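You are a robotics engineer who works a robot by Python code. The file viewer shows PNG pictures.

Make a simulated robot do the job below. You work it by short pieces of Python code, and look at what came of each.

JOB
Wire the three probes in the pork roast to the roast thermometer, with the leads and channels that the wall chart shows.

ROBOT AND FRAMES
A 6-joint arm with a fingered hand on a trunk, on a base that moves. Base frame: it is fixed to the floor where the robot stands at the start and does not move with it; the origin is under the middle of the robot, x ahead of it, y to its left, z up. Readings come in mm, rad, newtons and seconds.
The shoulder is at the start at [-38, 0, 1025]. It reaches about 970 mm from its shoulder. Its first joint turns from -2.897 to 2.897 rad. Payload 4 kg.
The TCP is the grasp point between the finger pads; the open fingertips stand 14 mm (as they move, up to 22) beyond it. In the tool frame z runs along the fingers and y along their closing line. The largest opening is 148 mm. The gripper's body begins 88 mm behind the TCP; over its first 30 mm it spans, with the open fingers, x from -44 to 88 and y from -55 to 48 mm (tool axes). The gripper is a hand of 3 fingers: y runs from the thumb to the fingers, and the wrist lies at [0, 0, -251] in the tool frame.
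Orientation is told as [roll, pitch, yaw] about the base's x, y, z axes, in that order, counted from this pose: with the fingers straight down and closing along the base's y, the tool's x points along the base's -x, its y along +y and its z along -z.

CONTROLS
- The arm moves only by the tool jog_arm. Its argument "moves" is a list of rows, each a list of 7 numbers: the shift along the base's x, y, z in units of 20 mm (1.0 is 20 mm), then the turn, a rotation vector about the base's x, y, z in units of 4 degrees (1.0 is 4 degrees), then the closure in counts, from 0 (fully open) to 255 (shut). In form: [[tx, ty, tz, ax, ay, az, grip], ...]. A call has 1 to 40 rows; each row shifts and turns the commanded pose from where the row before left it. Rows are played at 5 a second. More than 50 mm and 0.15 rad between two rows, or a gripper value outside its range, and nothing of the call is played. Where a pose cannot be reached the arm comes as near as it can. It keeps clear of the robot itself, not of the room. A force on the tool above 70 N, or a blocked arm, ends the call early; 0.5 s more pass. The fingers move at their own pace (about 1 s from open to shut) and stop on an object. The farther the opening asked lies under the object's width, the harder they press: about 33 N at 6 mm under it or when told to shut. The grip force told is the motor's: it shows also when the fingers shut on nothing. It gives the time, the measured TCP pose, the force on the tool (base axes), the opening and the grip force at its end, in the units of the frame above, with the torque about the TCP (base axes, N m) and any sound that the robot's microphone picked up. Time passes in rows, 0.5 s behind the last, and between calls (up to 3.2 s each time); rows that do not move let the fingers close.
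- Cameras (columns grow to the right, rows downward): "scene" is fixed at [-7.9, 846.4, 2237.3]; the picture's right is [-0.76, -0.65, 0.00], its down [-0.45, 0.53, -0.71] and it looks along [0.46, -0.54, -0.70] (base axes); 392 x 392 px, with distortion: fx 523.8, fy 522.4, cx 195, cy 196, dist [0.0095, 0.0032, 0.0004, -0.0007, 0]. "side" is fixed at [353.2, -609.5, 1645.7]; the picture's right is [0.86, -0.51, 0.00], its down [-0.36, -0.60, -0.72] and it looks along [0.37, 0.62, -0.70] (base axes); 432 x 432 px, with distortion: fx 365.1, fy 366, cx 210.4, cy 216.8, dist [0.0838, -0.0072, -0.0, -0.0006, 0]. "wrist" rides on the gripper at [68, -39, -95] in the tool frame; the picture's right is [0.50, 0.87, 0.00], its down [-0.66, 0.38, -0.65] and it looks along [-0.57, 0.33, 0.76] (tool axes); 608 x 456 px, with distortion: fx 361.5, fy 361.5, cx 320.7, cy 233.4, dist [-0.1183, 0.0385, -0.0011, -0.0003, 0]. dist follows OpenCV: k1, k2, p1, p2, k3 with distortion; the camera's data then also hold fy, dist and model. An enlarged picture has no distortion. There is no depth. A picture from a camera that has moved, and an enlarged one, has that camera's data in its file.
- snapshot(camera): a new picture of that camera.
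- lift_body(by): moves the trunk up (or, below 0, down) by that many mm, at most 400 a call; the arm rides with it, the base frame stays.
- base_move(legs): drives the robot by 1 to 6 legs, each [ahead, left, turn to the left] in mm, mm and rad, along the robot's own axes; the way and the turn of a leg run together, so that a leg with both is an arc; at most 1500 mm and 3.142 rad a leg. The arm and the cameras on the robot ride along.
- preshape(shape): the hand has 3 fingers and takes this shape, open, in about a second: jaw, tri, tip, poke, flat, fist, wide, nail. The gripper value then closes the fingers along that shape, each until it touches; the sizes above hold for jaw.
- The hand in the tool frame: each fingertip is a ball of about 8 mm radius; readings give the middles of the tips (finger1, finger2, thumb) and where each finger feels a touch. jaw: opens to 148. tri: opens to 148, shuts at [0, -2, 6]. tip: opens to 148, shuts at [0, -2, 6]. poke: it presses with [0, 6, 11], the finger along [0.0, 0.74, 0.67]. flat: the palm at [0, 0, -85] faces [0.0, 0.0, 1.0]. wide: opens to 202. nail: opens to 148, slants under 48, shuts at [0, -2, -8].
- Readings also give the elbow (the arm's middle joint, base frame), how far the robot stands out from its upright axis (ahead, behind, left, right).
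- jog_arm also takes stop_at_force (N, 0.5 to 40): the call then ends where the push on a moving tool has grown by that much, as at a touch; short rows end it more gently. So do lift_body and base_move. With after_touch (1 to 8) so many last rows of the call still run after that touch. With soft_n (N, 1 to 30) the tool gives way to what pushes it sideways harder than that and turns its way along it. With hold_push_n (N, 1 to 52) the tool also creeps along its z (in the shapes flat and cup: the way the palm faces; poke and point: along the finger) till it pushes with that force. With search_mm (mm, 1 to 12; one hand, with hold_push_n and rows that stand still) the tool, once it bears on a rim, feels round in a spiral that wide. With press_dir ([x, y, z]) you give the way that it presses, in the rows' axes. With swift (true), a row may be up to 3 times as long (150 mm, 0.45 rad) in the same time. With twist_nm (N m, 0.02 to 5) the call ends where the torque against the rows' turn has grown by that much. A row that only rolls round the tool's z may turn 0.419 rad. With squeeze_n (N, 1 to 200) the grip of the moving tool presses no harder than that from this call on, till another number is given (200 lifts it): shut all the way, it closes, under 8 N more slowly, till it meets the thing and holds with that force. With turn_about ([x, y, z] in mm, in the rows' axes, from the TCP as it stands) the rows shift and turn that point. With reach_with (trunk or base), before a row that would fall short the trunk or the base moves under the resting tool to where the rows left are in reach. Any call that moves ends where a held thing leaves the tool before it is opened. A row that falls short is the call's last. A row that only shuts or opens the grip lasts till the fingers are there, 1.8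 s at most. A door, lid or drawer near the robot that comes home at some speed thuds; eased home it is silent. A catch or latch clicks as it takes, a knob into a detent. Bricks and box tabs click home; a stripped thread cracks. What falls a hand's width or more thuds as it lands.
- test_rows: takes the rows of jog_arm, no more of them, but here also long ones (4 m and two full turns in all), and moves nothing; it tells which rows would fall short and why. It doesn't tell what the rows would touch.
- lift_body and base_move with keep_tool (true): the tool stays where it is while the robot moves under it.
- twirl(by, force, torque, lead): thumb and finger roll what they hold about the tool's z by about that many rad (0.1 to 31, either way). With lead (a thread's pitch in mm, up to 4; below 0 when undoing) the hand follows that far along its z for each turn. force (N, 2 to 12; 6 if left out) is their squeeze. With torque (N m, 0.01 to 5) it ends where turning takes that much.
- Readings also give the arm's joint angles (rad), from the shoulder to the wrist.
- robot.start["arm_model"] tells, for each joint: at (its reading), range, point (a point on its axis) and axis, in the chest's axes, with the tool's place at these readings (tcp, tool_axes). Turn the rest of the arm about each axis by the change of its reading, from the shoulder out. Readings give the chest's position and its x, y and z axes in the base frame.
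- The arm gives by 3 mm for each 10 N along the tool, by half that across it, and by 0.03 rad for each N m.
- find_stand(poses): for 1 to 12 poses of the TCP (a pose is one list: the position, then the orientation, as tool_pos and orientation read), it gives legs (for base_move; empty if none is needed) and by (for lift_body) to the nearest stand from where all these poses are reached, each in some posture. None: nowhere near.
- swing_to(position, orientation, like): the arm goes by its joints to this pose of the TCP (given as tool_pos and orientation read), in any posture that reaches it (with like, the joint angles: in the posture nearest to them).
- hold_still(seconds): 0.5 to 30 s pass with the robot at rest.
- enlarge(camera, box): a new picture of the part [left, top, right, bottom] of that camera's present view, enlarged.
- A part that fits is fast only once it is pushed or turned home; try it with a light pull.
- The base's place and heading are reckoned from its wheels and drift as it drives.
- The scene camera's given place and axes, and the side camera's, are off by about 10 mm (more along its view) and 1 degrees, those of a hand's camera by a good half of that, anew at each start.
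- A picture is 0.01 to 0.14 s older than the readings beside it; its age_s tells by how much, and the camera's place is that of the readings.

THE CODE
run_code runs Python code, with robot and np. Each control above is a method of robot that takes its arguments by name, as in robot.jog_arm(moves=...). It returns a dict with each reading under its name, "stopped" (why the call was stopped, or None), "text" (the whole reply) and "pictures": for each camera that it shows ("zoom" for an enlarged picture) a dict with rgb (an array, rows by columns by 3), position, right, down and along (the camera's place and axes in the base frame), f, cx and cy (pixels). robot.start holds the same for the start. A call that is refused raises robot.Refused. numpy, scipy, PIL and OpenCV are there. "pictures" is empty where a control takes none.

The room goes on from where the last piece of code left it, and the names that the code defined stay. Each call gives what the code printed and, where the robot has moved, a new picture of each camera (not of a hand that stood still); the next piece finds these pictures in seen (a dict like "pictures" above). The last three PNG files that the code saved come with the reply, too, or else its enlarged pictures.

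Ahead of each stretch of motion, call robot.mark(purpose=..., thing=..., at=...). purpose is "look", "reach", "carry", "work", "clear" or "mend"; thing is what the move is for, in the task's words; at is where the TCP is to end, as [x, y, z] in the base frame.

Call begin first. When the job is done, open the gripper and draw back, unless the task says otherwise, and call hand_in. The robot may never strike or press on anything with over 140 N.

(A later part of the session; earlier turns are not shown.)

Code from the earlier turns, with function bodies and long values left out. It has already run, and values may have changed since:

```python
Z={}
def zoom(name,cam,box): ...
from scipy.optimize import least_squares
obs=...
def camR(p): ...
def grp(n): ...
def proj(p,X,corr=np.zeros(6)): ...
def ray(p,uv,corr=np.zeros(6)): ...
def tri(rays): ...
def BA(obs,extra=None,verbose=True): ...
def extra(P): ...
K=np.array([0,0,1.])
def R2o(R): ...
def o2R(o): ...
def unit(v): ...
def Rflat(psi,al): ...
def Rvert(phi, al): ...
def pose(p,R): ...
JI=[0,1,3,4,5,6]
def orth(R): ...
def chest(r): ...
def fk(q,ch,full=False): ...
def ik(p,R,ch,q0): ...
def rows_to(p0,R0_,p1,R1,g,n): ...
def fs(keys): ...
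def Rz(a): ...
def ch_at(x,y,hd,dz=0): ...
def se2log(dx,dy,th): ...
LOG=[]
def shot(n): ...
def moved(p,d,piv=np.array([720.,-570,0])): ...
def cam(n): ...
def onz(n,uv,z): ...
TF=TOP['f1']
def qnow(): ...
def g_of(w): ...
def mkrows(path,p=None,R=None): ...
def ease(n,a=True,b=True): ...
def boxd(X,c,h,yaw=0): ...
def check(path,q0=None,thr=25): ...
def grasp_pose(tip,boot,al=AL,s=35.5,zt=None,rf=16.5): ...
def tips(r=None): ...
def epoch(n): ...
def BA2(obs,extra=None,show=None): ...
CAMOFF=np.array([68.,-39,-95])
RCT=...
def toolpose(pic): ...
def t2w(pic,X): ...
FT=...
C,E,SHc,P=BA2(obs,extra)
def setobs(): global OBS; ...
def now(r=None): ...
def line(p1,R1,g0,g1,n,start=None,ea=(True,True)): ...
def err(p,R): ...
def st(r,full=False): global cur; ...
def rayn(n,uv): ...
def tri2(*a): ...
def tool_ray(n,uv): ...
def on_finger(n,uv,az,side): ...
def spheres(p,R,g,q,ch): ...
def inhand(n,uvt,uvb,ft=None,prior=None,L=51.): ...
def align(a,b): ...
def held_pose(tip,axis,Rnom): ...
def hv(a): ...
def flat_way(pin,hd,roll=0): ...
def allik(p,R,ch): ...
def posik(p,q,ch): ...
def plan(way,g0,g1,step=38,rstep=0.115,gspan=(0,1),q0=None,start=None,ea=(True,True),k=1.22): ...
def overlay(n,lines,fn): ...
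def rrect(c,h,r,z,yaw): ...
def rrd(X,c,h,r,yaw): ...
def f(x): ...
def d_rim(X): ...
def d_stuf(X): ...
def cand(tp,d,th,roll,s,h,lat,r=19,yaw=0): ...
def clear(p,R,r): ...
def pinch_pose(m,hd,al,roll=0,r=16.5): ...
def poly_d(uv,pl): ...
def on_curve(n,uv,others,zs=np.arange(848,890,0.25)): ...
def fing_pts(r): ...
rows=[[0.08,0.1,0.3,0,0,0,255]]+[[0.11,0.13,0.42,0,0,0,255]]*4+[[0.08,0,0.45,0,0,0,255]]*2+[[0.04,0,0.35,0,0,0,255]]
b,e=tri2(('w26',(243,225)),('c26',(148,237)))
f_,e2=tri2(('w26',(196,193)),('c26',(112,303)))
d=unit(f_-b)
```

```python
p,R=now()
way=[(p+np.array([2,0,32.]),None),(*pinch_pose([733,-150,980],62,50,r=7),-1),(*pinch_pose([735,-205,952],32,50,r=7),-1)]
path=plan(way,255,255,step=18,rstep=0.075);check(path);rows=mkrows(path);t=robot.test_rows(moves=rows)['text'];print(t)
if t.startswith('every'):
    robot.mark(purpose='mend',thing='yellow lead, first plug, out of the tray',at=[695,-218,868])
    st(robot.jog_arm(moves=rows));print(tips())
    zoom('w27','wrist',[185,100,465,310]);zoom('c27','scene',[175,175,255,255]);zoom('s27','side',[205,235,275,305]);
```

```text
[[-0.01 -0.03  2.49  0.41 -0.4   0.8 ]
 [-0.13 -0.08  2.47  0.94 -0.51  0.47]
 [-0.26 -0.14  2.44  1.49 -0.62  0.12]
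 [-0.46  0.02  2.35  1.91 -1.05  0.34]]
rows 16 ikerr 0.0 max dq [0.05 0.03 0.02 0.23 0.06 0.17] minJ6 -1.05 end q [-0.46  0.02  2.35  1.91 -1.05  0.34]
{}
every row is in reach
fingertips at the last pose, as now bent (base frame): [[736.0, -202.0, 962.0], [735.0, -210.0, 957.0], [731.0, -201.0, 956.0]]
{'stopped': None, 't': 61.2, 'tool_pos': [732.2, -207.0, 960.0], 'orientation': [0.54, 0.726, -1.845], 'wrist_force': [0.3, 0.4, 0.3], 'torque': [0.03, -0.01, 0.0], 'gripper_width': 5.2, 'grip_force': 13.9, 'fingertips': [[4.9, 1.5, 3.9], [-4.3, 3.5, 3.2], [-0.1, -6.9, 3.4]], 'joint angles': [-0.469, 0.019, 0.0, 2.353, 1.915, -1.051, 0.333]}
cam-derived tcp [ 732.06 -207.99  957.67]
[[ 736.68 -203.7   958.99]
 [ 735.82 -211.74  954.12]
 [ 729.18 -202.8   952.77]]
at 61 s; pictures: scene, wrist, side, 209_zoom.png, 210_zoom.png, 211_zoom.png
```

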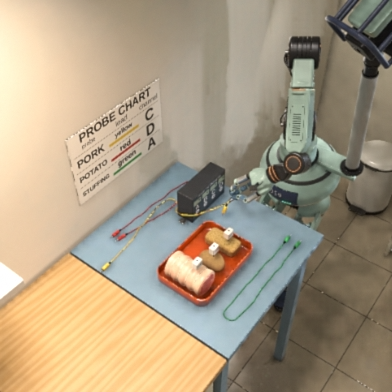

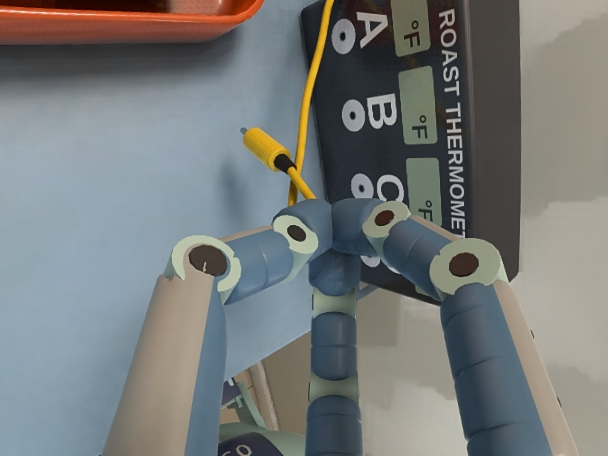

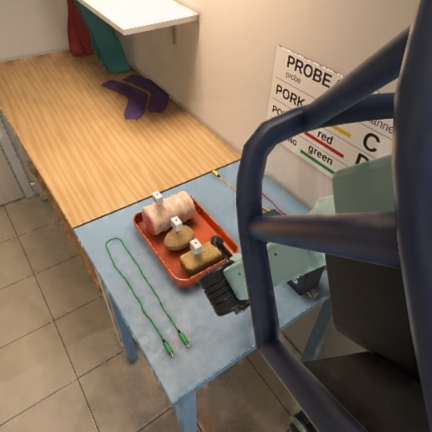

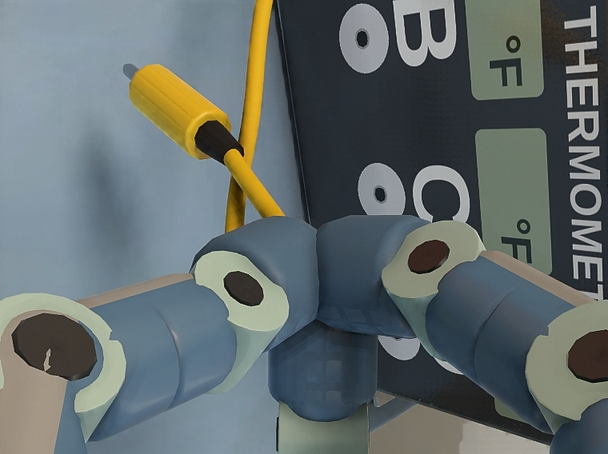

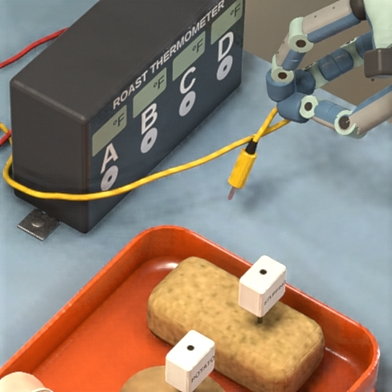

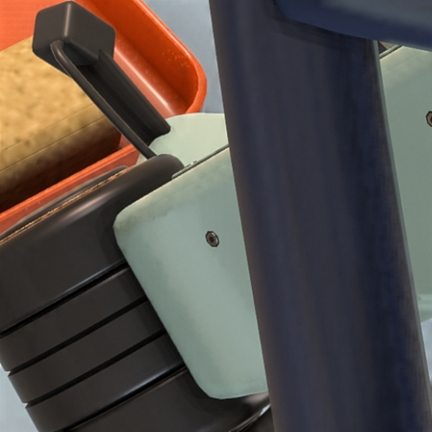

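```python
t_,e=tri2(('w27',(127,68)),('c27',(231,198)));b,e2=tri2(('w27',(234,153)),('c27',(254,141)));print(t_,e,b,e2,np.linalg.norm(b-t_),unit(t_-b))
d=unit(t_-b)
obs['w27']={'B':(364,39),'C':(380,194)};obs['w16_a']={'B':(293,197)};obs['w17']={'A':(420,401)};obs['w18']={'B':(548,414)}
for n in('w27','w16_a','w17','w18'):
    for k,uv in obs[n].items(): print(n,k,proj(cam(n),P[k],C['wrist'])-uv)
zoom('c27b','scene',[95,165,205,275]);
```

```text
[ 750.11 -161.91  871.66] [0.72, 0.72] [ 747.25 -183.01  916.16] [0.96, 0.96] 49.33501259159427 [ 0.06  0.43 -0.9 ]
w27 B [ -2.12 -13.26]
w27 C [ -0.04 -10.11]
w16_a B [-8.82 -7.81]
w17 A [-3.91 -2.64]
w18 B [ 0.04 -4.55]
at 61 s; pictures: 213_zoom.png
```

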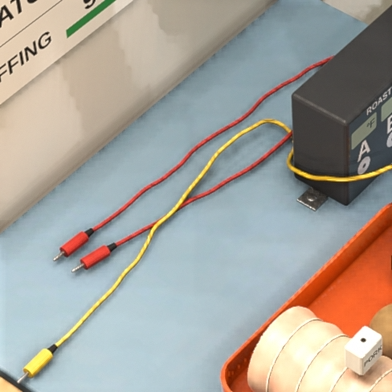

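```python
way=[(*pinch_pose([728,-222,932],18,50,r=7),-1),(*pinch_pose([700,-230,895],3,50,r=7),-1),(*pinch_pose([682,-230,863],-5,50,r=7),-1)]
path=plan(way,255,255,step=14,rstep=0.07);check(path);rows=mkrows(path);t=robot.test_rows(moves=rows)['text'];print(t)
if t.startswith('every'):
    st(robot.jog_arm(moves=rows));print(tips())
    zoom('w28','wrist',[205,60,485,270]);zoom('c28','scene',[185,180,265,260]);
```

```text
[[-0.47  0.02  2.36  1.91 -1.05  0.34]
 [-0.49  0.14  2.26  2.08 -1.17  0.45]
 [-0.51  0.33  2.09  2.27 -1.27  0.58]
 [-0.5   0.45  1.99  2.37 -1.3   0.66]]
rows 13 ikerr 0.0 max dq [0.01 0.05 0.04 0.05 0.03 0.03] minJ6 -1.3 end q [-0.5   0.45  1.99  2.37 -1.3   0.66]
{('fing', 'table'): (2, 12)}
every row is in reach
fingertips at the last pose, as now bent (base frame): [[685.0, -227.0, 874.0], [680.0, -233.0, 868.0], [681.0, -222.0, 867.0]]
{'stopped': None, 't': 64.4, 'tool_pos': [680.1, -228.2, 871.9], 'orientation': [0.541, 0.718, -2.493], 'wrist_force': [0.4, 0.3, -0.6], 'torque': [-0.04, 0.0, -0.02], 'gripper_width': 5.2, 'grip_force': 13.2, 'fingertips': [[4.9, 1.5, 3.9], [-4.3, 3.5, 3.2], [-0.1, -6.9, 3.4]], 'joint angles': [-0.503, 0.449, 0.0, 1.981, 2.37, -1.302, 0.641]}
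cam-derived tcp [ 679.95 -227.62  871.54]
[[ 686.23 -227.    872.82]
 [ 680.66 -232.9   868.  ]
 [ 680.77 -221.77  866.61]]
at 65 s; pictures: scene, wrist, side, 217_zoom.png, 218_zoom.png
```

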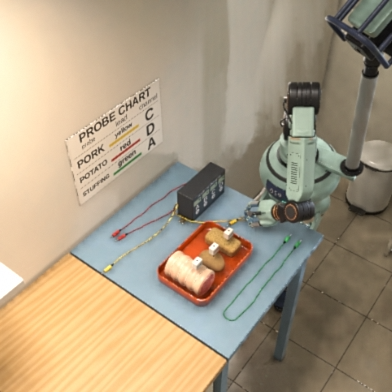

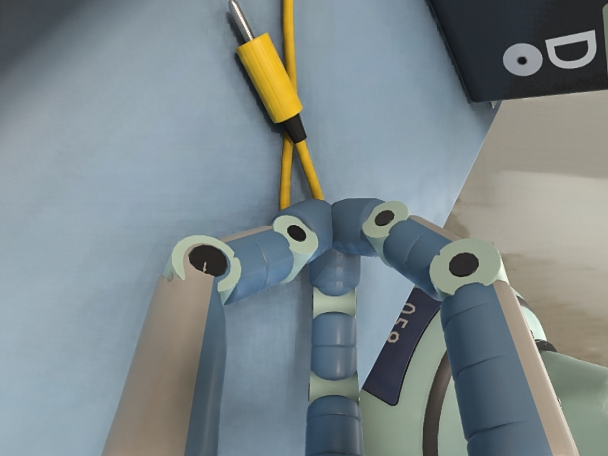

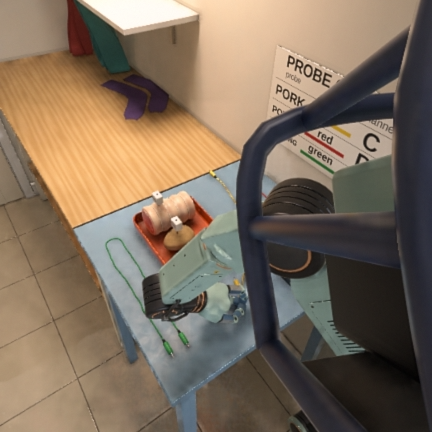

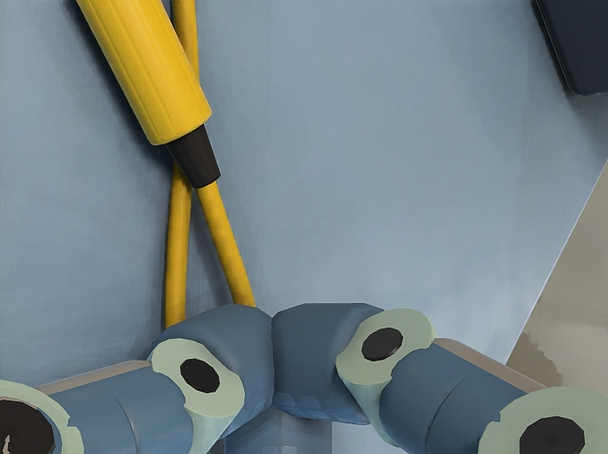

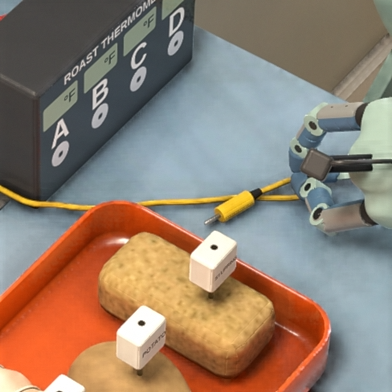

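```python
G2=g_of(24)
robot.mark(purpose='mend',thing='yellow lead, first plug',at=[735,-190,868])
rows=[[0,0,0,0,0,0,g_of(12)],[0,0,0,0,0,0,G2],[0,0,0.1,0,0,0,G2],[0.05,0.05,0.5,0,0,1,G2],[0.2,0.2,0.6,0,0,1.5,G2],[0.2,0.2,0.3,0,0,1,G2]]
st(robot.jog_arm(moves=rows));print(tips())
zoom('w29','wrist',[130,0,470,255]);zoom('c29','scene',[200,190,270,260]);zoom('s29','side',[190,260,260,330]);
```

```text
{'stopped': None, 't': 66.8, 'tool_pos': [688.1, -219.1, 900.7], 'orientation': [0.54, 0.725, -2.253], 'wrist_force': [-0.1, 1.3, -0.5], 'torque': [-0.03, 0.0, 0.01], 'gripper_width': 24.6, 'grip_force': 0.0, 'fingertips': [[16.6, 10.0, 6.2], [-17.0, 10.3, 5.6], [0.4, -19.7, 6.3]], 'joint angles': [-0.536, 0.325, 0.0, 2.105, 2.211, -1.239, 0.559]}
cam-derived tcp [ 689.74 -218.95  900.72]
[[ 706.78 -216.62  911.6 ]
 [ 690.62 -236.45  889.79]
 [ 685.79 -202.1   889.39]]
at 67 s; pictures: scene, wrist, side, 222_zoom.png, 223_zoom.png, 224_zoom.png
```

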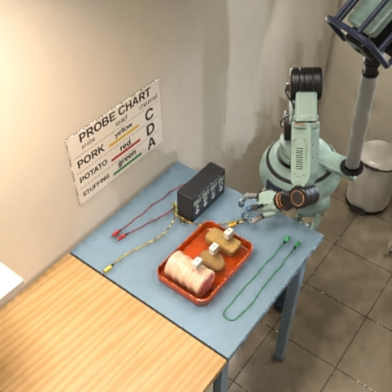

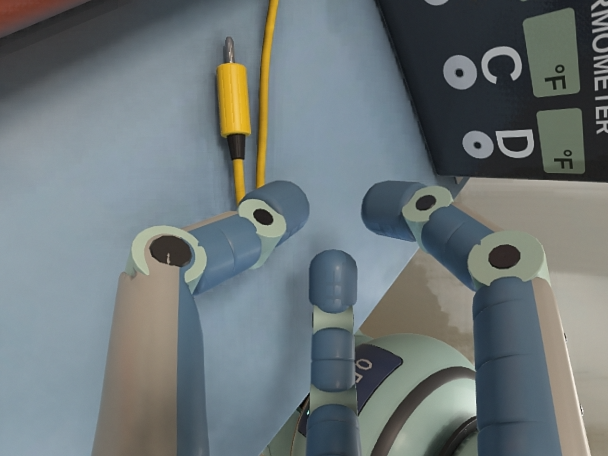

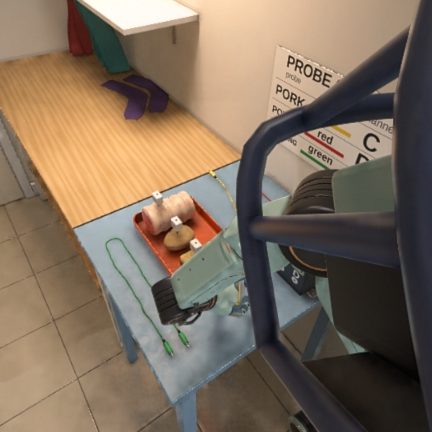

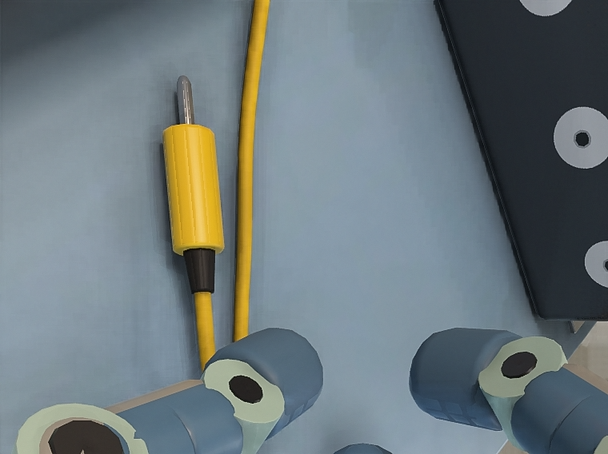

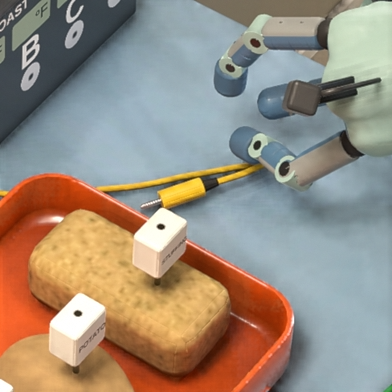

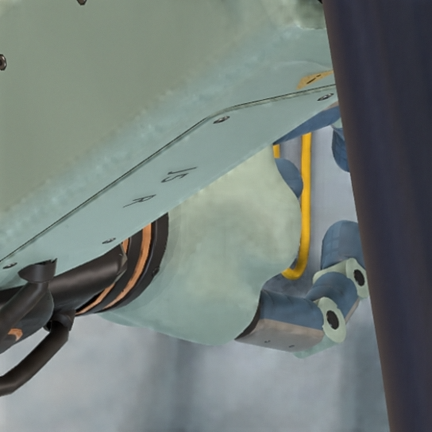

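```python
tp=onz('w29',(184,76),855.4);bt=onz('w29',(203,292),855.4);d=unit(tp-bt);hd=np.degrees(np.arctan2(d[1],d[0]));print(tp,bt,np.linalg.norm(tp-bt),hd)
print(tri2(('w29',(184,76)),('c29',(142,206))),tri2(('w29',(203,292)),('c29',(218,181))))
left=np.cross(K,d)
for uv in[(262,3),(255,60),(248,130),(244,220),(241,335)]:
    x=onz('w29',uv,851.5);print(x,'s',round((tp-x)@d,1),'left',round((x-tp)@left,1))
print('U',onz('s29',(292,274),851.5))
def pp(s,l,z,r,al=55): return pinch_pose(np.r_[(tp-d*s+left*l)[:2],z],hd,al,r=r)
for a in[(0,10,859.5,25),(0,-3,859.5,25),(33,-2,859.5,25),(33,0,858,19)]: print(a,clear(*pp(*a),a[3]),ik(*pp(*a),chest(cur),qnow()))
```

```text
[ 719.95 -141.86  855.4 ] [ 695.23 -185.23  855.4 ] 49.920250482340826 60.319139280095925
(array([ 720.51, -141.45,  851.25]), [1.79, 1.79]) (array([ 693.58, -185.18,  855.11]), [1.63, 1.63])
[ 754.2  -135.01  851.5 ] s -22.9 left -26.4
[ 744.32 -145.59  851.5 ] s -8.8 left -23.0
[ 732.5  -158.95  851.5 ] s 8.6 left -19.4
[ 718.38 -177.19  851.5 ] s 31.5 left -16.1
[ 700.16 -201.83  851.5 ] s 61.9 left -12.5
U [ 677.71 -216.65  851.5 ]
(0, 10, 859.5, 25) {'rim': (np.float64(3.7), 0), 'stuf': (np.float64(19.8), 0), 'th': np.float64(81.6), 'tips z': array([890.22, 859.5 , 859.5 ])} (array([-0.33,  0.27,  2.46,  1.05, -0.88,  0.77]), np.float64(1.9861394431881207e-12))
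(0, -3, 859.5, 25) {'rim': (np.float64(8.2), 0), 'stuf': (np.float64(27.3), 0), 'th': np.float64(70.5), 'tips z': array([890.22, 859.5 , 859.5 ])} (array([-0.3 ,  0.26,  2.49,  1.01, -0.88,  0.8 ]), np.float64(6.222025574766662e-12))
(33, -2, 859.5, 25) {'rim': (np.float64(33.9), 0), 'stuf': (np.float64(54.3), 0), 'th': np.float64(88.5), 'tips z': array([890.22, 859.5 , 859.5 ])} (array([-0.39,  0.24,  2.55,  1.08, -0.93,  0.82]), np.float64(1.140015275376381e-10))
(33, 0, 858, 19) {'rim': (np.float64(36.1), 0), 'stuf': (np.float64(57.6), 0), 'th': np.float64(94.7), 'tips z': array([881.35, 858.  , 858.  ])} (array([-0.4 ,  0.26,  2.55,  1.08, -0.94,  0.84]), np.float64(3.4435138747519093e-13))
at 67 s; pictures: none, as the robot has not moved
```

```python
G=g_of(28);hd=58.5
def pp(s,l,z,r,al=54): return pinch_pose(np.r_[(tp-d*s+left*l)[:2],z],hd,al,r=r)
path=plan([(*pp(6,6,880,22),-1),(*pp(3,8,866,22),-1)],G2,G,step=20,rstep=0.11,gspan=(0,.01))
path+=[(*pp(s,l,z,22),G) for s,l,z in[(3,8,862),(3,8,859.3),(3,5,859.2),(4,0,859.2),(8,-3,859.2),(16,-3,859.2),(25,-2.5,859.2),(32,-1.5,859.2),(35,0,859.0)]]
check(path);print(min(clear(p,R,22)['rim'][0] for p,R,g in path))
rows=mkrows(path);t=robot.test_rows(moves=rows)['text'];print(t)
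if t.startswith('every'):
    st(robot.jog_arm(moves=rows));err(*path[-1][:2]);print(tips())
    zoom('w30','wrist',[225,130,465,310]);zoom('c30','scene',[215,200,260,245]);
```

```text
[[-0.53  0.32  2.11  2.21 -1.24  0.56]
 [-0.35  0.2   2.46  1.17 -0.85  0.67]
 [-0.34  0.25  2.46  1.13 -0.86  0.72]]
rows 20 ikerr 0.0 max dq [0.05 0.03 0.05 0.16 0.05 0.04] minJ6 -1.24 end q [-0.41  0.25  2.53  1.15 -0.92  0.8 ]
{('fing', 'table'): (0, 19), ('fing', 'tray'): (-3, 12), ('fing', 'food'): (19, 10)}
5.2
every row is in reach
fingertips at the last pose, as now bent (base frame): [[711.0, -157.0, 886.0], [717.0, -181.0, 862.0], [687.0, -163.0, 862.0]]
{'stopped': None, 't': 71.1, 'tool_pos': [703.1, -170.3, 874.5], 'orientation': [0.599, 0.777, -1.347], 'wrist_force': [0.6, 0.0, -0.3], 'torque': [-0.01, 0.01, -0.01], 'gripper_width': 28.3, 'grip_force': 0.0, 'fingertips': [[18.4, 11.6, 6.2], [-18.9, 11.0, 6.9], [0.0, -21.4, 6.4]], 'joint angles': [-0.412, 0.236, 0.0, 2.531, 1.157, -0.909, 0.78]}
cam-derived tcp [ 704.5  -170.35  872.91]
pose err [1.03 0.54 1.49] [-0.21  0.16  0.  ]
[[ 714.55 -155.57  886.77]
 [ 720.22 -181.    860.06]
 [ 688.08 -161.66  860.51]]
at 71 s; pictures: scene, wrist, side, 229_zoom.png, 230_zoom.png
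```

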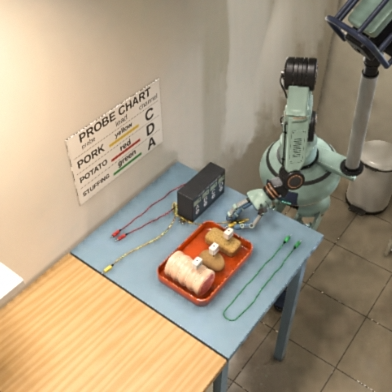

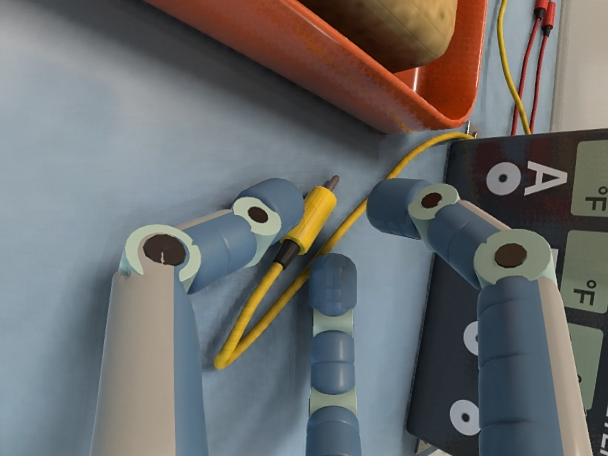

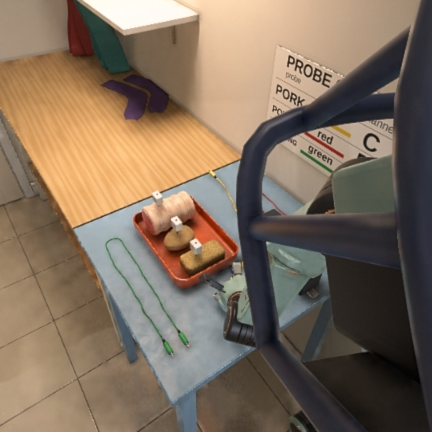

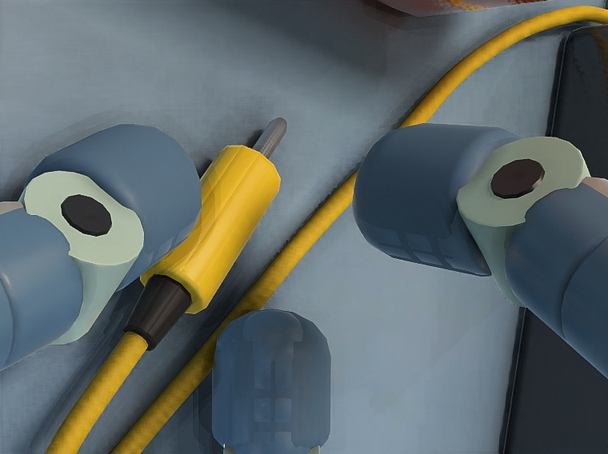

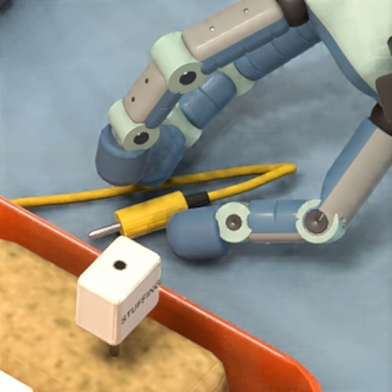

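```python
EST={'p':None,'v':1e6,'R':None}
def measure(r):
    pc,Rc=toolpose(r['pictures']['wrist']);Rt=o2R(r['orientation'])
    return (pc+np.array(r['tool_pos']))/2,orth(Rc+Rt)
def now(r=None):
    if r is not None: return np.array(r['tool_pos']),o2R(r['orientation'])
    return EST['p'].copy(),EST['R'].copy()
def upd(shift):
    z,Rm=measure(cur)
    if shift is None or EST['p'] is None: EST['p'],EST['v']=z,0.6
    else:
        p=EST['p']+shift;v=EST['v']+0.02+(0.002*np.linalg.norm(shift))**2;k=v/(v+0.6);EST['p']=p+k*(z-p);EST['v']=(1-k)*v
    EST['R']=Rm
    return z
def go(rows,quiet=False,**kw):
    global cur
    r=dict(robot.jog_arm(moves=rows,**kw));r['pictures']=robot.snapshot(camera='wrist')['pictures'];cur=r
    LOG.append({k:v for k,v in r.items() if k!='pictures'})
    free=r['stopped'] is None and not any(k in kw for k in('hold_push_n','soft_n','search_mm')) and 'short' not in r['text']
    z=upd(np.array(rows)[:,:3].sum(0)*20 if free else None)
    skip=('pictures','text','elbow','trunk travel left (down, up)','robot x, y, heading','stands out','chest position','chest axes','shape',"joints allow a turn about the tool's z of",'orientation','tool_pos')
    print({k:v for k,v in r.items() if k not in skip and not k.startswith('stopped in')});print('est',EST['p'],'meas',z)
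    return r
def zoom(name,camera,box):
    z=dict(robot.enlarge(camera=camera,box=box)['pictures']['zoom']);z['raw_position']=z['position']
    if camera=='wrist' and EST['p'] is not None:
        z['position']=EST['p']+EST['R']@CAMOFF;Rc=EST['R']@RCT;z['right'],z['down'],z['along']=Rc.T
    Z[name]=z
upd(None);print(EST['p'])
ch=chest(cur);print('fk',fk(qnow(),ch)[0])
dd=np.array([fk(np.array(r['joint angles'])[JI],chest(r))[0]-r['tool_pos'] for r in LOG]);print(dd.mean(0),dd.std(0))
zoom('w30','wrist',[225,130,465,310])
def plug_on_table(n,uvt,uvb,L=51.):
    f=lambda z:np.linalg.norm(onz(n,uvt,z)-onz(n,uvb,z));z=855.4+(L-f(855.4))/(f(856.4)-f(855.4))
    t,b=onz(n,uvt,855.4),onz(n,uvb,855.4);d=unit(t-b);print('tip',t,'boot',b,'L',round(f(855.4),1),'z by length',round(z,1),'heading',round(np.degrees(np.arctan2(d[1],d[0])),1));return t,b,d
tp,bt,d=plug_on_table('w30',(281,121),(137,337));left=np.cross(K,d)
for uv in[(345,197),(300,247),(255,297),(205,360),(125,450)]:
    x=onz('w30',uv,851.5);print(x,'s',round((tp-x)@d,1),'left',round((x-tp)@left,1))
for x in tips(): print('tip',x,'s',round((tp-x)@d,1),'left',round((x-tp)@left,1))
print(tri2(('w30',(281,121)),('c30',(90,236))),tri2(('w30',(137,337)),('c30',(208,196))))
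```

```text
[ 703.8  -170.32  873.71]
fk [ 702.99 -171.08  873.89]
[-0.27  0.12  0.01] [0.76 0.54 0.81]
tip [ 717.4  -140.52  855.4 ] boot [ 694.66 -181.85  855.4 ] L 47.2 z by length 846.4 heading 61.2
[ 742.76 -148.74  851.5 ] s -5.0 left -26.2
[ 732.33 -160.83  851.5 ] s 10.6 left -22.9
[ 722.78 -171.88  851.5 ] s 24.9 left -19.8
[ 713.41 -184.39  851.5 ] s 40.4 left -17.7
[ 699.61 -200.49  851.5 ] s 61.1 left -13.3
tip [ 713.16 -155.58  888.41] s 15.2 left -3.5
tip [ 718.82 -180.9   861.61] s 34.7 left -20.7
tip [ 686.68 -161.56  862.13] s 33.2 left 16.8
(array([ 718.72, -139.38,  852.36]), [1.28, 1.28]) (array([ 690.47, -181.3 ,  859.36]), [0.9, 0.9])
at 71 s; pictures: 232_zoom.png
```

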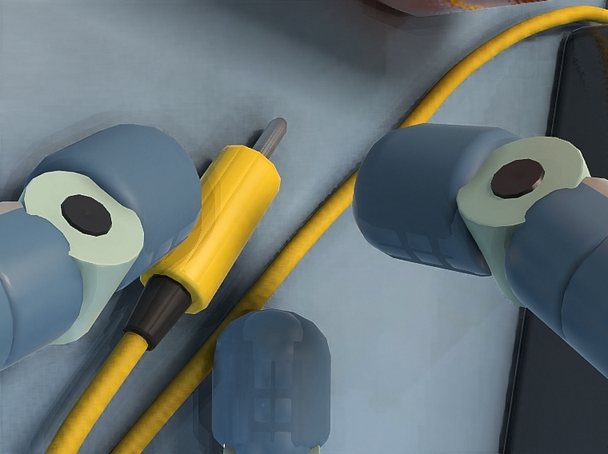

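```python
def plug_fit(n,uvt,uvb,m,ct,cb,L=51.):
    (o,v),(_,w)=rayn(n,uvt),rayn(n,uvb)
    def f(x):
        t,b=o+v*x[0],o+w*x[1];off=x[2:4]
        e1=(proj(cam(m),t,C[grp(m)])-ct-off);e2=(proj(cam(m),b,C[grp(m)])-cb-off)
        d=unit(t-b);low=(t-d*13.5)[2]-6*np.sqrt(1-d[2]**2)
        return np.r_[(np.linalg.norm(t-b)-L)/.4,e1/1.5,e2/1.5,off/5,(min(low,t[2]-2)-849.4)/0.6]
    s=least_squares(f,[150,130,0,0]);t,b=o+v*s.x[0],o+w*s.x[1];d=unit(t-b)
    print('tip',t,'boot',b,'heading',np.degrees(np.arctan2(d[1],d[0])).round(1),'pitch',np.degrees(np.arcsin(d[2])).round(1),'res',s.fun.round(1));return t,b,d
tp,bt,d=plug_fit('w30',(281,121),(137,337),'c30',(90,236),(208,196));left=unit(np.cross(K,d))
print('axis at 33',tp-33*d)
for uv in[(300,247),(255,297),(205,360)]:
    x=onz('w30',uv,851.5);print(x,'s',round((tp-x)@d,1),'left',round((x-tp)@left,1))
for x in tips(): print('tip',x,'s',round((tp-x)@d,1),'left',round((x-tp)@left,1))
```

```text
tip [ 719.31 -139.91  853.47] boot [ 690.68 -181.55  860.47] heading 55.5 pitch -7.9 res [ 0.  -0.2 -0.7  0.2  0.4 -0.2 -1.  -0. ]
axis at 33 [ 700.79 -166.85  858.  ]
[ 732.33 -160.83  851.5 ] s 9.5 left -22.6
[ 722.78 -171.88  851.5 ] s 23.9 left -21.0
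[ 713.41 -184.39  851.5 ] s 39.3 left -20.3
tip [ 713.16 -155.58  888.41] s 21.0 left -3.8
tip [ 718.82 -180.9   861.61] s 34.8 left -22.8
tip [ 686.68 -161.56  862.13] s 37.2 left 14.6
at 71 s; pictures: none, as the robot has not moved
```

```python
hd=56;m=tp-33.3*d
def at(z,r,al=54): return pinch_pose([m[0],m[1],z],hd,al,r=r)
G5=g_of(19)
path=[(*at(862.5,22),G),(*at(862,17.5),G5),(*at(860,17.5),G5),(*at(858.3,17.5),G5),(*at(857.3,17.5),G5)];path+=[path[-1]]*3
rows=mkrows(path);print(robot.test_rows(moves=rows)['text'])
go(rows);print(tips())
zoom('w31','wrist',[245,150,425,285]);zoom('c31','scene',[220,205,255,240]);
```

```text
every row is in reach
fingertips at the last pose, as now bent (base frame): [[710.0, -153.0, 882.0], [715.0, -179.0, 855.0], [683.0, -158.0, 855.0]]
{'stopped': None, 't': 73.1, 'wrist_force': [-0.9, 1.1, 6.0], 'mean force': [-0.51, 0.0, 5.05], 'torque': [-0.03, -0.02, -0.02], 'gripper_width': 18.2, 'grip_force': 0.1, 'fingertips': [[16.0, 9.5, 5.9], [-13.5, 9.4, 6.3], [0.7, -17.3, 5.4]], 'touch': [None, None, [-4.5, -18.1, 14.7]], 'joint angles': [-0.436, 0.276, 0.0, 2.492, 1.222, -0.937, 0.777]}
est [ 700.36 -167.1   868.82] meas [ 699.96 -167.34  869.71]
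[[ 708.84 -154.09  882.31]
 [ 712.83 -174.41  861.29]
 [ 687.08 -158.53  860.88]]
at 73 s; pictures: scene, wrist, side, 236_zoom.png, 237_zoom.png
```

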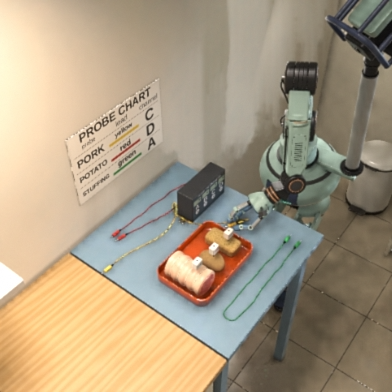

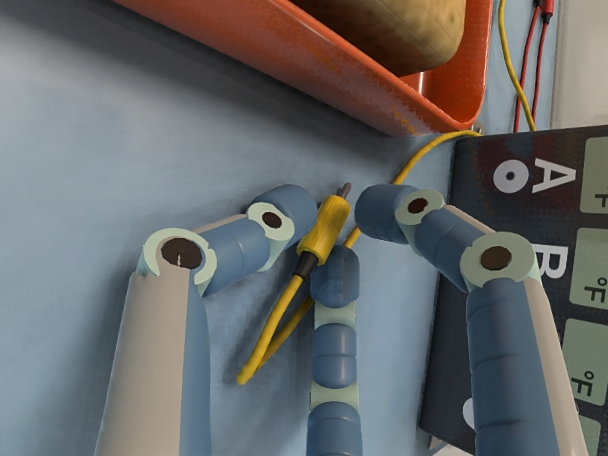

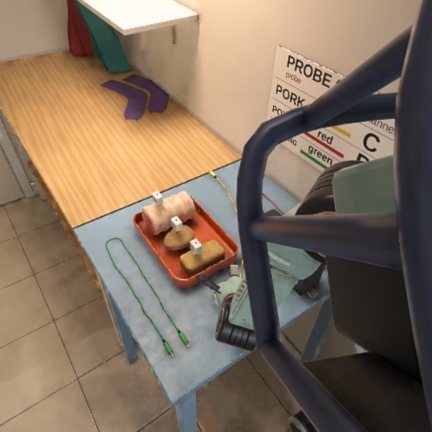

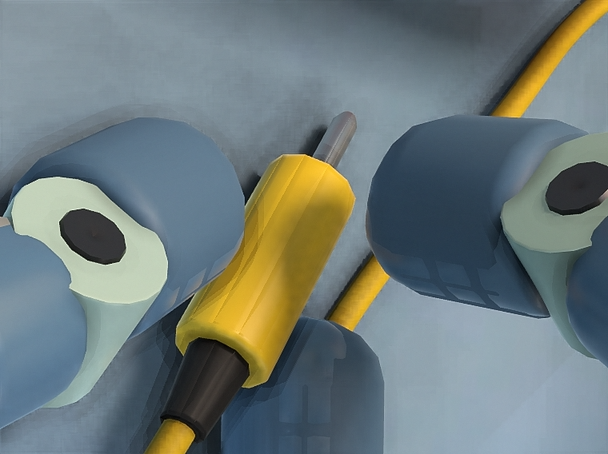

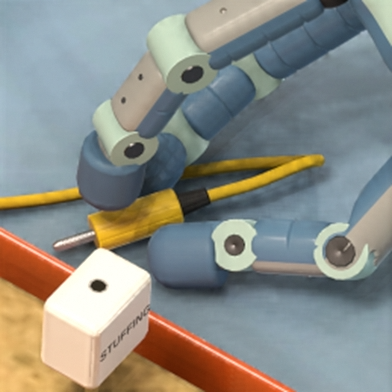

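```python
def plug_fit(n,uvt,uvb,m,ct,cb,L=51.,table=None):
    (o,v),(_,w)=rayn(n,uvt),rayn(n,uvb)
    def f(x):
        t,b=o+v*x[0],o+w*x[1];off=x[2:4]
        e1=(proj(cam(m),t,C[grp(m)])-ct-off);e2=(proj(cam(m),b,C[grp(m)])-cb-off)
        d=unit(t-b);low=(t-d*13.5)[2]-6*np.sqrt(1-d[2]**2)
        return np.r_[(np.linalg.norm(t-b)-L)/.4,e1/1.5,e2/1.5,off/5,0 if table is None else (min(low,t[2]-2)-table)/0.8]
    s=least_squares(f,[150,130,0,0]);t,b=o+v*s.x[0],o+w*s.x[1];d=unit(t-b)
    print('tip',t,'boot',b,'heading',np.degrees(np.arctan2(d[1],d[0])).round(1),'pitch',np.degrees(np.arcsin(d[2])).round(1),'res',s.fun.round(1));return t,b,d
def rel(tp,d):
    left=unit(np.cross(K,d));up=np.cross(d,left)
    for nm,x in zip(('f1','f2','th'),tips()): print(nm,'s',round((tp-x)@d,1),'left',round((x-tp)@left,1),'up',round((x-tp)@up,1))
for tb in(None,850.5):
    tp,bt,d=plug_fit('w31',(348,114),(180,428),'c31',(55,246),(208,196),table=tb);rel(tp,d)
```

```text
tip [ 720.7  -139.65  853.47] boot [ 692.41 -181.46  861.09] heading 55.9 pitch -8.6 res [ 0.1  0.2  0.2 -0.3 -0.7 -0.3 -1.7  0. ]
f1 s 22.7 left 1.7 up 25.7
f2 s 34.0 left -13.0 up 2.8
th s 35.2 left 17.3 up 2.2
tip [ 720.01 -139.82  854.09] boot [ 691.46 -181.32  862.15] heading 55.5 pitch -9.1 res [ 0.   0.2  0.2 -0.2 -0.7  0.1 -1.8 -0.2]
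f1 s 22.3 left 1.1 up 25.0
f2 s 33.3 left -13.7 up 2.0
th s 34.7 left 16.5 up 1.3
at 73 s; pictures: none, as the robot has not moved
```

```python
GH=g_of(11)
rows=[[0,0,-dz/20,0,0,0,g] for dz,g in[(0.9,g_of(15)),(0.3,GH),(0,GH),(0,GH),(0,GH)]]
go(rows,squeeze_n=6);zoom('w32','wrist',[245,150,425,285])
robot.mark(purpose='carry',thing='yellow lead plug to channel C',at=[802,-207,900])
go([[0,0,0.25,0,0,0,GH],[0,0,0.45,0,0,0,GH],[0,0,0,0,0,0,GH],[0,0,0,0,0,0,GH]])
zoom('w33','wrist',[245,150,425,285]);zoom('c33','scene',[220,202,255,237]);
```

```text
{'stopped': None, 't': 74.5, 'wrist_force': [-0.7, 0.0, 2.2], 'mean force': [-0.57, 0.63, 2.33], 'torque': [0.03, 0.01, 0.02], 'gripper_width': 16.3, 'grip_force': 5.7, 'fingertips': [[7.3, 4.2, 2.5], [-10.1, 9.6, 3.7], [0.2, -12.6, 4.3]], 'touch': [None, [-7.5, 3.2, 5.3], [-3.2, -10.4, 7.1]], 'joint angles': [-0.436, 0.283, 0.0, 2.492, 1.216, -0.937, 0.785]}
est [ 700.35 -167.18  867.13] meas [ 700.33 -167.31  866.22]
{'stopped': None, 't': 75.4, 'wrist_force': [0.3, -0.9, -0.1], 'mean force': [-0.05, -0.33, 0.07], 'torque': [0.0, 0.01, 0.01], 'gripper_width': 16.3, 'grip_force': 6.2, 'fingertips': [[7.3, 4.2, 2.5], [-10.1, 8.8, 4.4], [0.2, -12.6, 4.3]], 'touch': [None, [-8.0, 3.8, 4.6], [-2.8, -7.7, 4.9]], 'joint angles': [-0.436, 0.236, 0.0, 2.496, 1.25, -0.923, 0.733]}
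est [ 700.47 -167.38  880.63] meas [ 700.8  -167.91  879.34]
at 75 s; pictures: scene, wrist, side, 241_zoom.png, 244_zoom.png, 245_zoom.png
```

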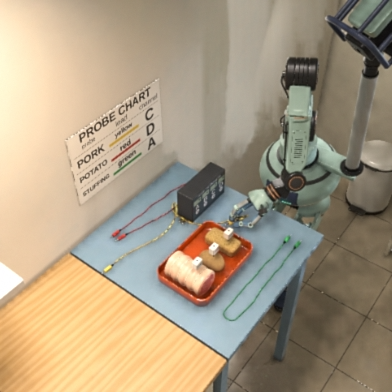

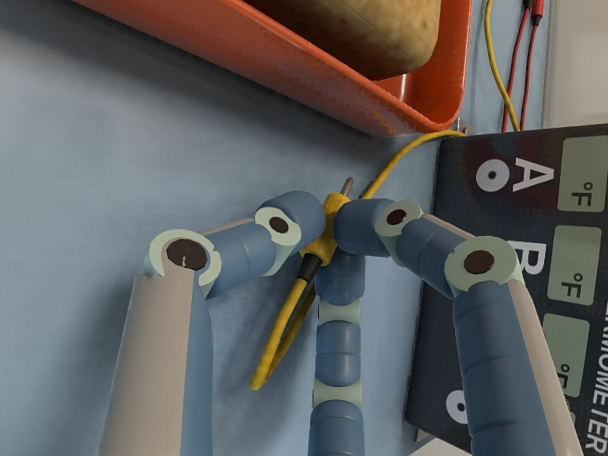

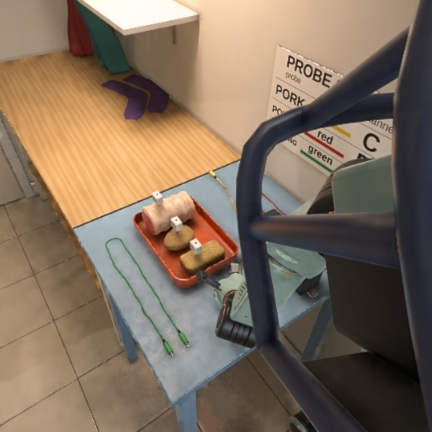

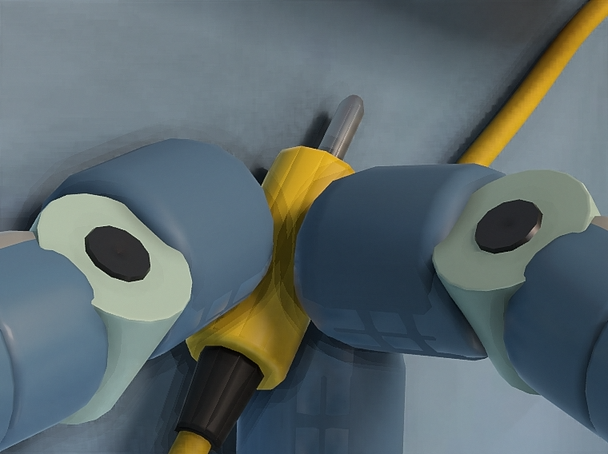

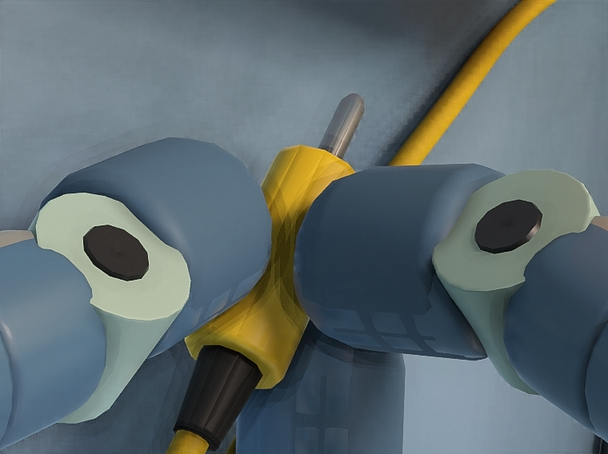

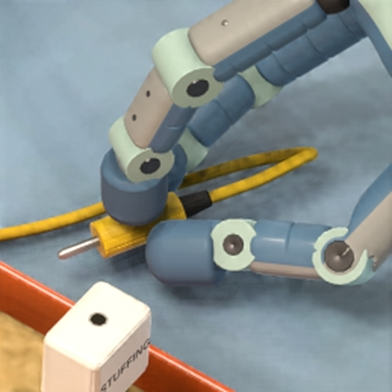

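```python
tp,bt,d=plug_fit('w33',(356,96),(195,440),'c33',(59,256),(211,198));rel(tp,d)
p,R=now();pr=(R.T@(tp-p),R.T@d)
HT,HD=inhand('w33',(356,96),(195,440),prior=pr);print(pr)
for k in np.array(cur['fingertips']): v=k-HT;print(TF@(v-(v@HD)*HD),np.linalg.norm(v-(v@HD)*HD))
print('theta',np.degrees(np.arccos(HD[2])))
# socket positions, with the later wrist views
zoom('w33b','wrist',[420,120,540,210]);zoom('w33c','wrist',[400,360,500,435]);
print(proj(cam('w33b'),P['A'],C['wrist']),proj(cam('w33c'),P['D'],C['wrist']))
```

```text
tip [ 717.57 -138.37  869.02] boot [ 692.39 -182.6   875.8 ] heading 60.3 pitch -7.6 res [ 0.9  0.8 -0.  -0.8 -0.6  0.2 -2.1  0. ]
f1 s 29.2 left -0.6 up 11.9
f2 s 34.5 left -12.8 up -0.3
th s 33.6 left 10.9 up -1.7
inhand res [ 0.23  0.13 -0.95] L 51.115045177929105
tip [ 9.86  3.35 34.1 ] axis [0.46 0.17 0.87] virtual tip [ -2.03 -10.21  34.1 ] virtual axis [-0.08 -0.48  0.87] pinch from tip [28.6, 34.2, 33.1]
(array([ 9.88,  3.33, 34.06]), array([0.45, 0.17, 0.88]))
[ -0.4  -11.93  -6.58] 13.632915435225941
[11.82 -1.81  0.15] 11.954688644513135
[-11.78   0.48  -0.88] 11.820006651319975
theta 29.108441771060647
[344.76 265.51] [350.54 260.47]
at 75 s; pictures: 247_zoom.png, 248_zoom.png
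```

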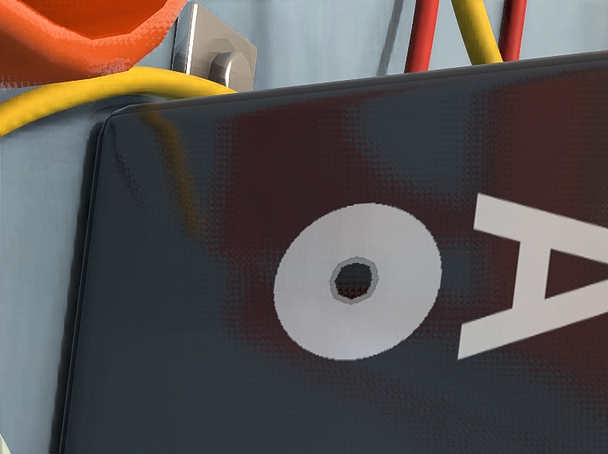

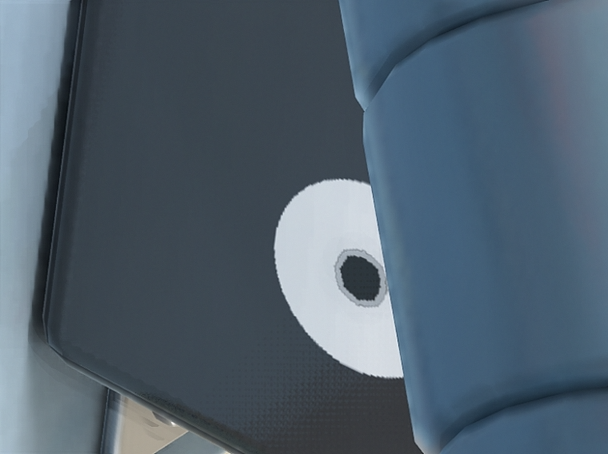

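```python
obs['w33b']={'A':(354,280)};obs['w33c']={'D':(361,278)};obs['w29']={'C':(583,139)}
def shot(n):
    import re
    m=re.match(r'[a-z]\d*',n);return m.group(0)
def extra(P):
    t=[P[n][2] for n in ['G1t','G2t','Y1t','Y2t','R1t','R2t']];S=np.array([P[n] for n in 'ABCD']);dS=np.diff(S,axis=0)
    return list((np.array(t)-np.mean(t))/0.5)+list((S[:,2]-S[:,2].mean())/0.2)+list(((dS-dS.mean(0))/0.15).ravel())
import inspect
src_sig=0.9
def BA3(obs,show):
    names=sorted({k for o in obs.values() for k in o});names=[n for n in names if sum(n in o for o in obs.values())>=2]
    X0=np.array([P[n] for n in names])
    G_=['wrist','side','scene'];SH=sorted({shot(i) for i in obs if i[0]=='w'});n0=24+6*len(SH)
    def un(x): return {g:x[6*i:6*i+6] for i,g in enumerate(G_)},{0:x[18:21],2:x[21:24],3:np.zeros(3)},{s:x[24+6*i:30+6*i] for i,s in enumerate(SH)},dict(zip(names,x[n0:].reshape(-1,3)))
    def f(x,rep=False):
        C,E,S,P=un(x);res=[]
        for i,o in obs.items():
            ks=[n for n in o if n in P]
            if not ks: continue
            e=np.atleast_2d(proj(moved(Z[i],E[epoch(i)]),np.array([P[n] for n in ks]),C[grp(i)]+S.get(shot(i),0)))-np.array([o[n] for n in ks])
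            s=np.array([3. if n[0]=='t' else (2. if n[-1] in 'tb' else 1.) for n in ks])[:,None]
            if rep and np.abs(e/s).max()>2: print(' big',i,dict(zip(ks,e)))
            res+=list((e/s).ravel())
        for i,X,uv,s in FT: res+=list((proj(Z[i] if i[0]=='w' else moved(Z[i],E[0]),X,C[grp(i)])-uv)/s)
        for g in G_:
            k=0.6 if g=='wrist' else 1
            res+=list(C[g][:3]/(np.array([10,10,15])*k))+list(C[g][3:]/(0.014*k))
        for s in SH: res+=list(S[s][:3]/(0.45 if len(s)>2 and int(s[1:])>=30 else 0.85))+list(S[s][3:]/0.002)
        for e in(0,2): res+=list(E[e]/[30,30,0.04])
        return np.array(res+list(extra(P)))
    x0=np.r_[np.concatenate([C[g] for g in G_]),E[0],E[2],np.zeros(6*len(SH)),X0.ravel()]
    s=least_squares(f,x0,x_scale='jac',loss='soft_l1',max_nfev=25)
    C2,E2,S,P2=un(s.x);f(s.x,True);print('rms',np.sqrt(np.mean(s.fun**2)))
    for g in G_: print(g,C2[g][:3],np.degrees(C2[g][3:]))
    for k in SH: print(k,S[k][:3],end='; ')
    print()
    for n in show: print(n,P2[n],P2[n]-P[n])
    return C2,E2,P2
C,E,P=BA3(obs,['A','B','C','D','pork','pota','stuf','G1t','R1t'])
a=P['D']-P['A'];NIN=unit([-a[1],a[0],0]);print(NIN,np.degrees(np.arctan2(NIN[1],NIN[0])),np.linalg.norm(a)/3)
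HT,HD=inhand('w33',(356,96),(195,440),prior=pr)
```

```text
rms 0.4166177439987818
wrist [ -3.59  -6.53 -12.1 ] [-0.02 -0.65 -0.43]
side [ 1.16  0.54 -7.53] [-0.39  0.44 -0.29]
scene [0.99 9.59 2.09] [-0.3  -0.28 -0.13]
w [-0.01  0.04 -0.01]; w15 [-0.01  0.39 -0.33]; w16 [-0.15 -0.26 -0.02]; w17 [-0.2   0.87 -0.03]; w18 [ 0.21  0.1  -0.08]; w2 [ 0.    0.08 -0.09]; w27 [ 0.75 -1.2  -0.69]; w29 [-0.51 -0.12  0.11]; w3 [-0.04  0.3  -0.3 ]; w33 [-0.12 -0.01  0.26]; w4 [-0.43  0.44 -0.21]; 
A [ 820.73 -111.38  889.75] [-0.23 -1.45  1.85]
B [ 822.21 -159.3   889.72] [ 0.12 -1.33  1.88]
C [ 823.68 -207.13  889.7 ] [ 0.07 -1.42  1.93]
D [ 825.17 -254.96  889.67] [ 0.18 -1.77  1.87]
pork [636.82 117.49 985.87] [-0.44 -1.53  1.38]
pota [644.23  24.89 960.87] [-0.21 -1.58  1.43]
stuf [651.5  -63.69 950.84] [ 0.01 -1.6   1.47]
G1t [ 480.38 -254.23  856.96] [ 0.36 -2.16  1.47]
R1t [970.19 149.45 857.01] [-0.67 -1.03  1.49]
[1.   0.03 0.  ] 1.7693019823205196 47.88194011371712
inhand res [ 0.73  0.19 -0.95] L 51.366463399697324
tip [10.25  3.08 33.96] axis [0.47 0.16 0.87] virtual tip [ -2.46 -10.42  33.96] virtual axis [-0.1  -0.49  0.87] pinch from tip [28.5, 34.3, 33.0]
at 75 s; pictures: none, as the robot has not moved
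```

```python
ZT=851.;setobs()
HT,HD=np.array([10.05,3.2,34.0]),unit([0.46,0.165,0.872])
RN=Rflat(1.8,60)@TF
way=[(*flat_way([722,-183,893],42),-1),(*held_pose(P['C']-NIN*30+K*1,hv(8),Rflat(8,60)@TF),-1),(*held_pose(P['C']-NIN*14,NIN,RN),-1)]
path=plan(way,GH,GH,step=14,rstep=0.08);check(path);rows=mkrows(path);t=robot.test_rows(moves=rows)['text'];print(t)
if t.startswith('every'):
    go(rows);err(*path[-1][:2])
    zoom('w34','wrist',[265,140,425,260]);zoom('c34','scene',[195,180,235,220]);zoom('s34','side',[270,245,320,295])
    p,R=now();print(proj(cam('w34'),np.array([P['C'],p+R@HT,p+R@(HT+14*HD)]),C['wrist']))
```

```text
[[-0.43  0.23  2.5   1.25 -0.92  0.73]
 [-0.52  0.3   2.38  1.61 -1.15  0.72]
 [-0.41  0.42  2.11  2.1  -1.33  0.66]
 [-0.35  0.44  2.04  2.15 -1.36  0.64]]
rows 17 ikerr 0.0 max dq [0.03 0.02 0.04 0.08 0.05 0.01] minJ6 -1.36 end q [-0.35  0.44  2.04  2.15 -1.36  0.64]
{('fing', 'table'): (13, 0)}
every row is in reach
fingertips at the last pose, as now bent (base frame): [[780.0, -208.0, 903.0], [775.0, -220.0, 892.0], [775.0, -197.0, 889.0]]
{'stopped': None, 't': 79.3, 'wrist_force': [0.4, 0.1, 0.3], 'torque': [-0.01, 0.05, -0.05], 'gripper_width': 16.3, 'grip_force': 6.3, 'fingertips': [[7.3, 4.2, 2.5], [-10.1, 8.8, 4.4], [0.2, -12.6, 4.3]], 'touch': [None, [-8.9, 3.2, 3.7], [-2.9, -7.7, 4.6]], 'joint angles': [-0.349, 0.443, 0.0, 2.039, 2.155, -1.358, 0.634]}
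est [ 774.72 -207.84  896.66] meas [ 774.31 -207.8   895.45]
pose err [-0.15  0.02 -0.43] [-0.06  0.43 -0.13]
[[370.27  59.46]
 [324.36 148.  ]
 [364.57  62.21]]
at 79 s; pictures: scene, wrist, side, 252_zoom.png, 253_zoom.png, 254_zoom.png
```

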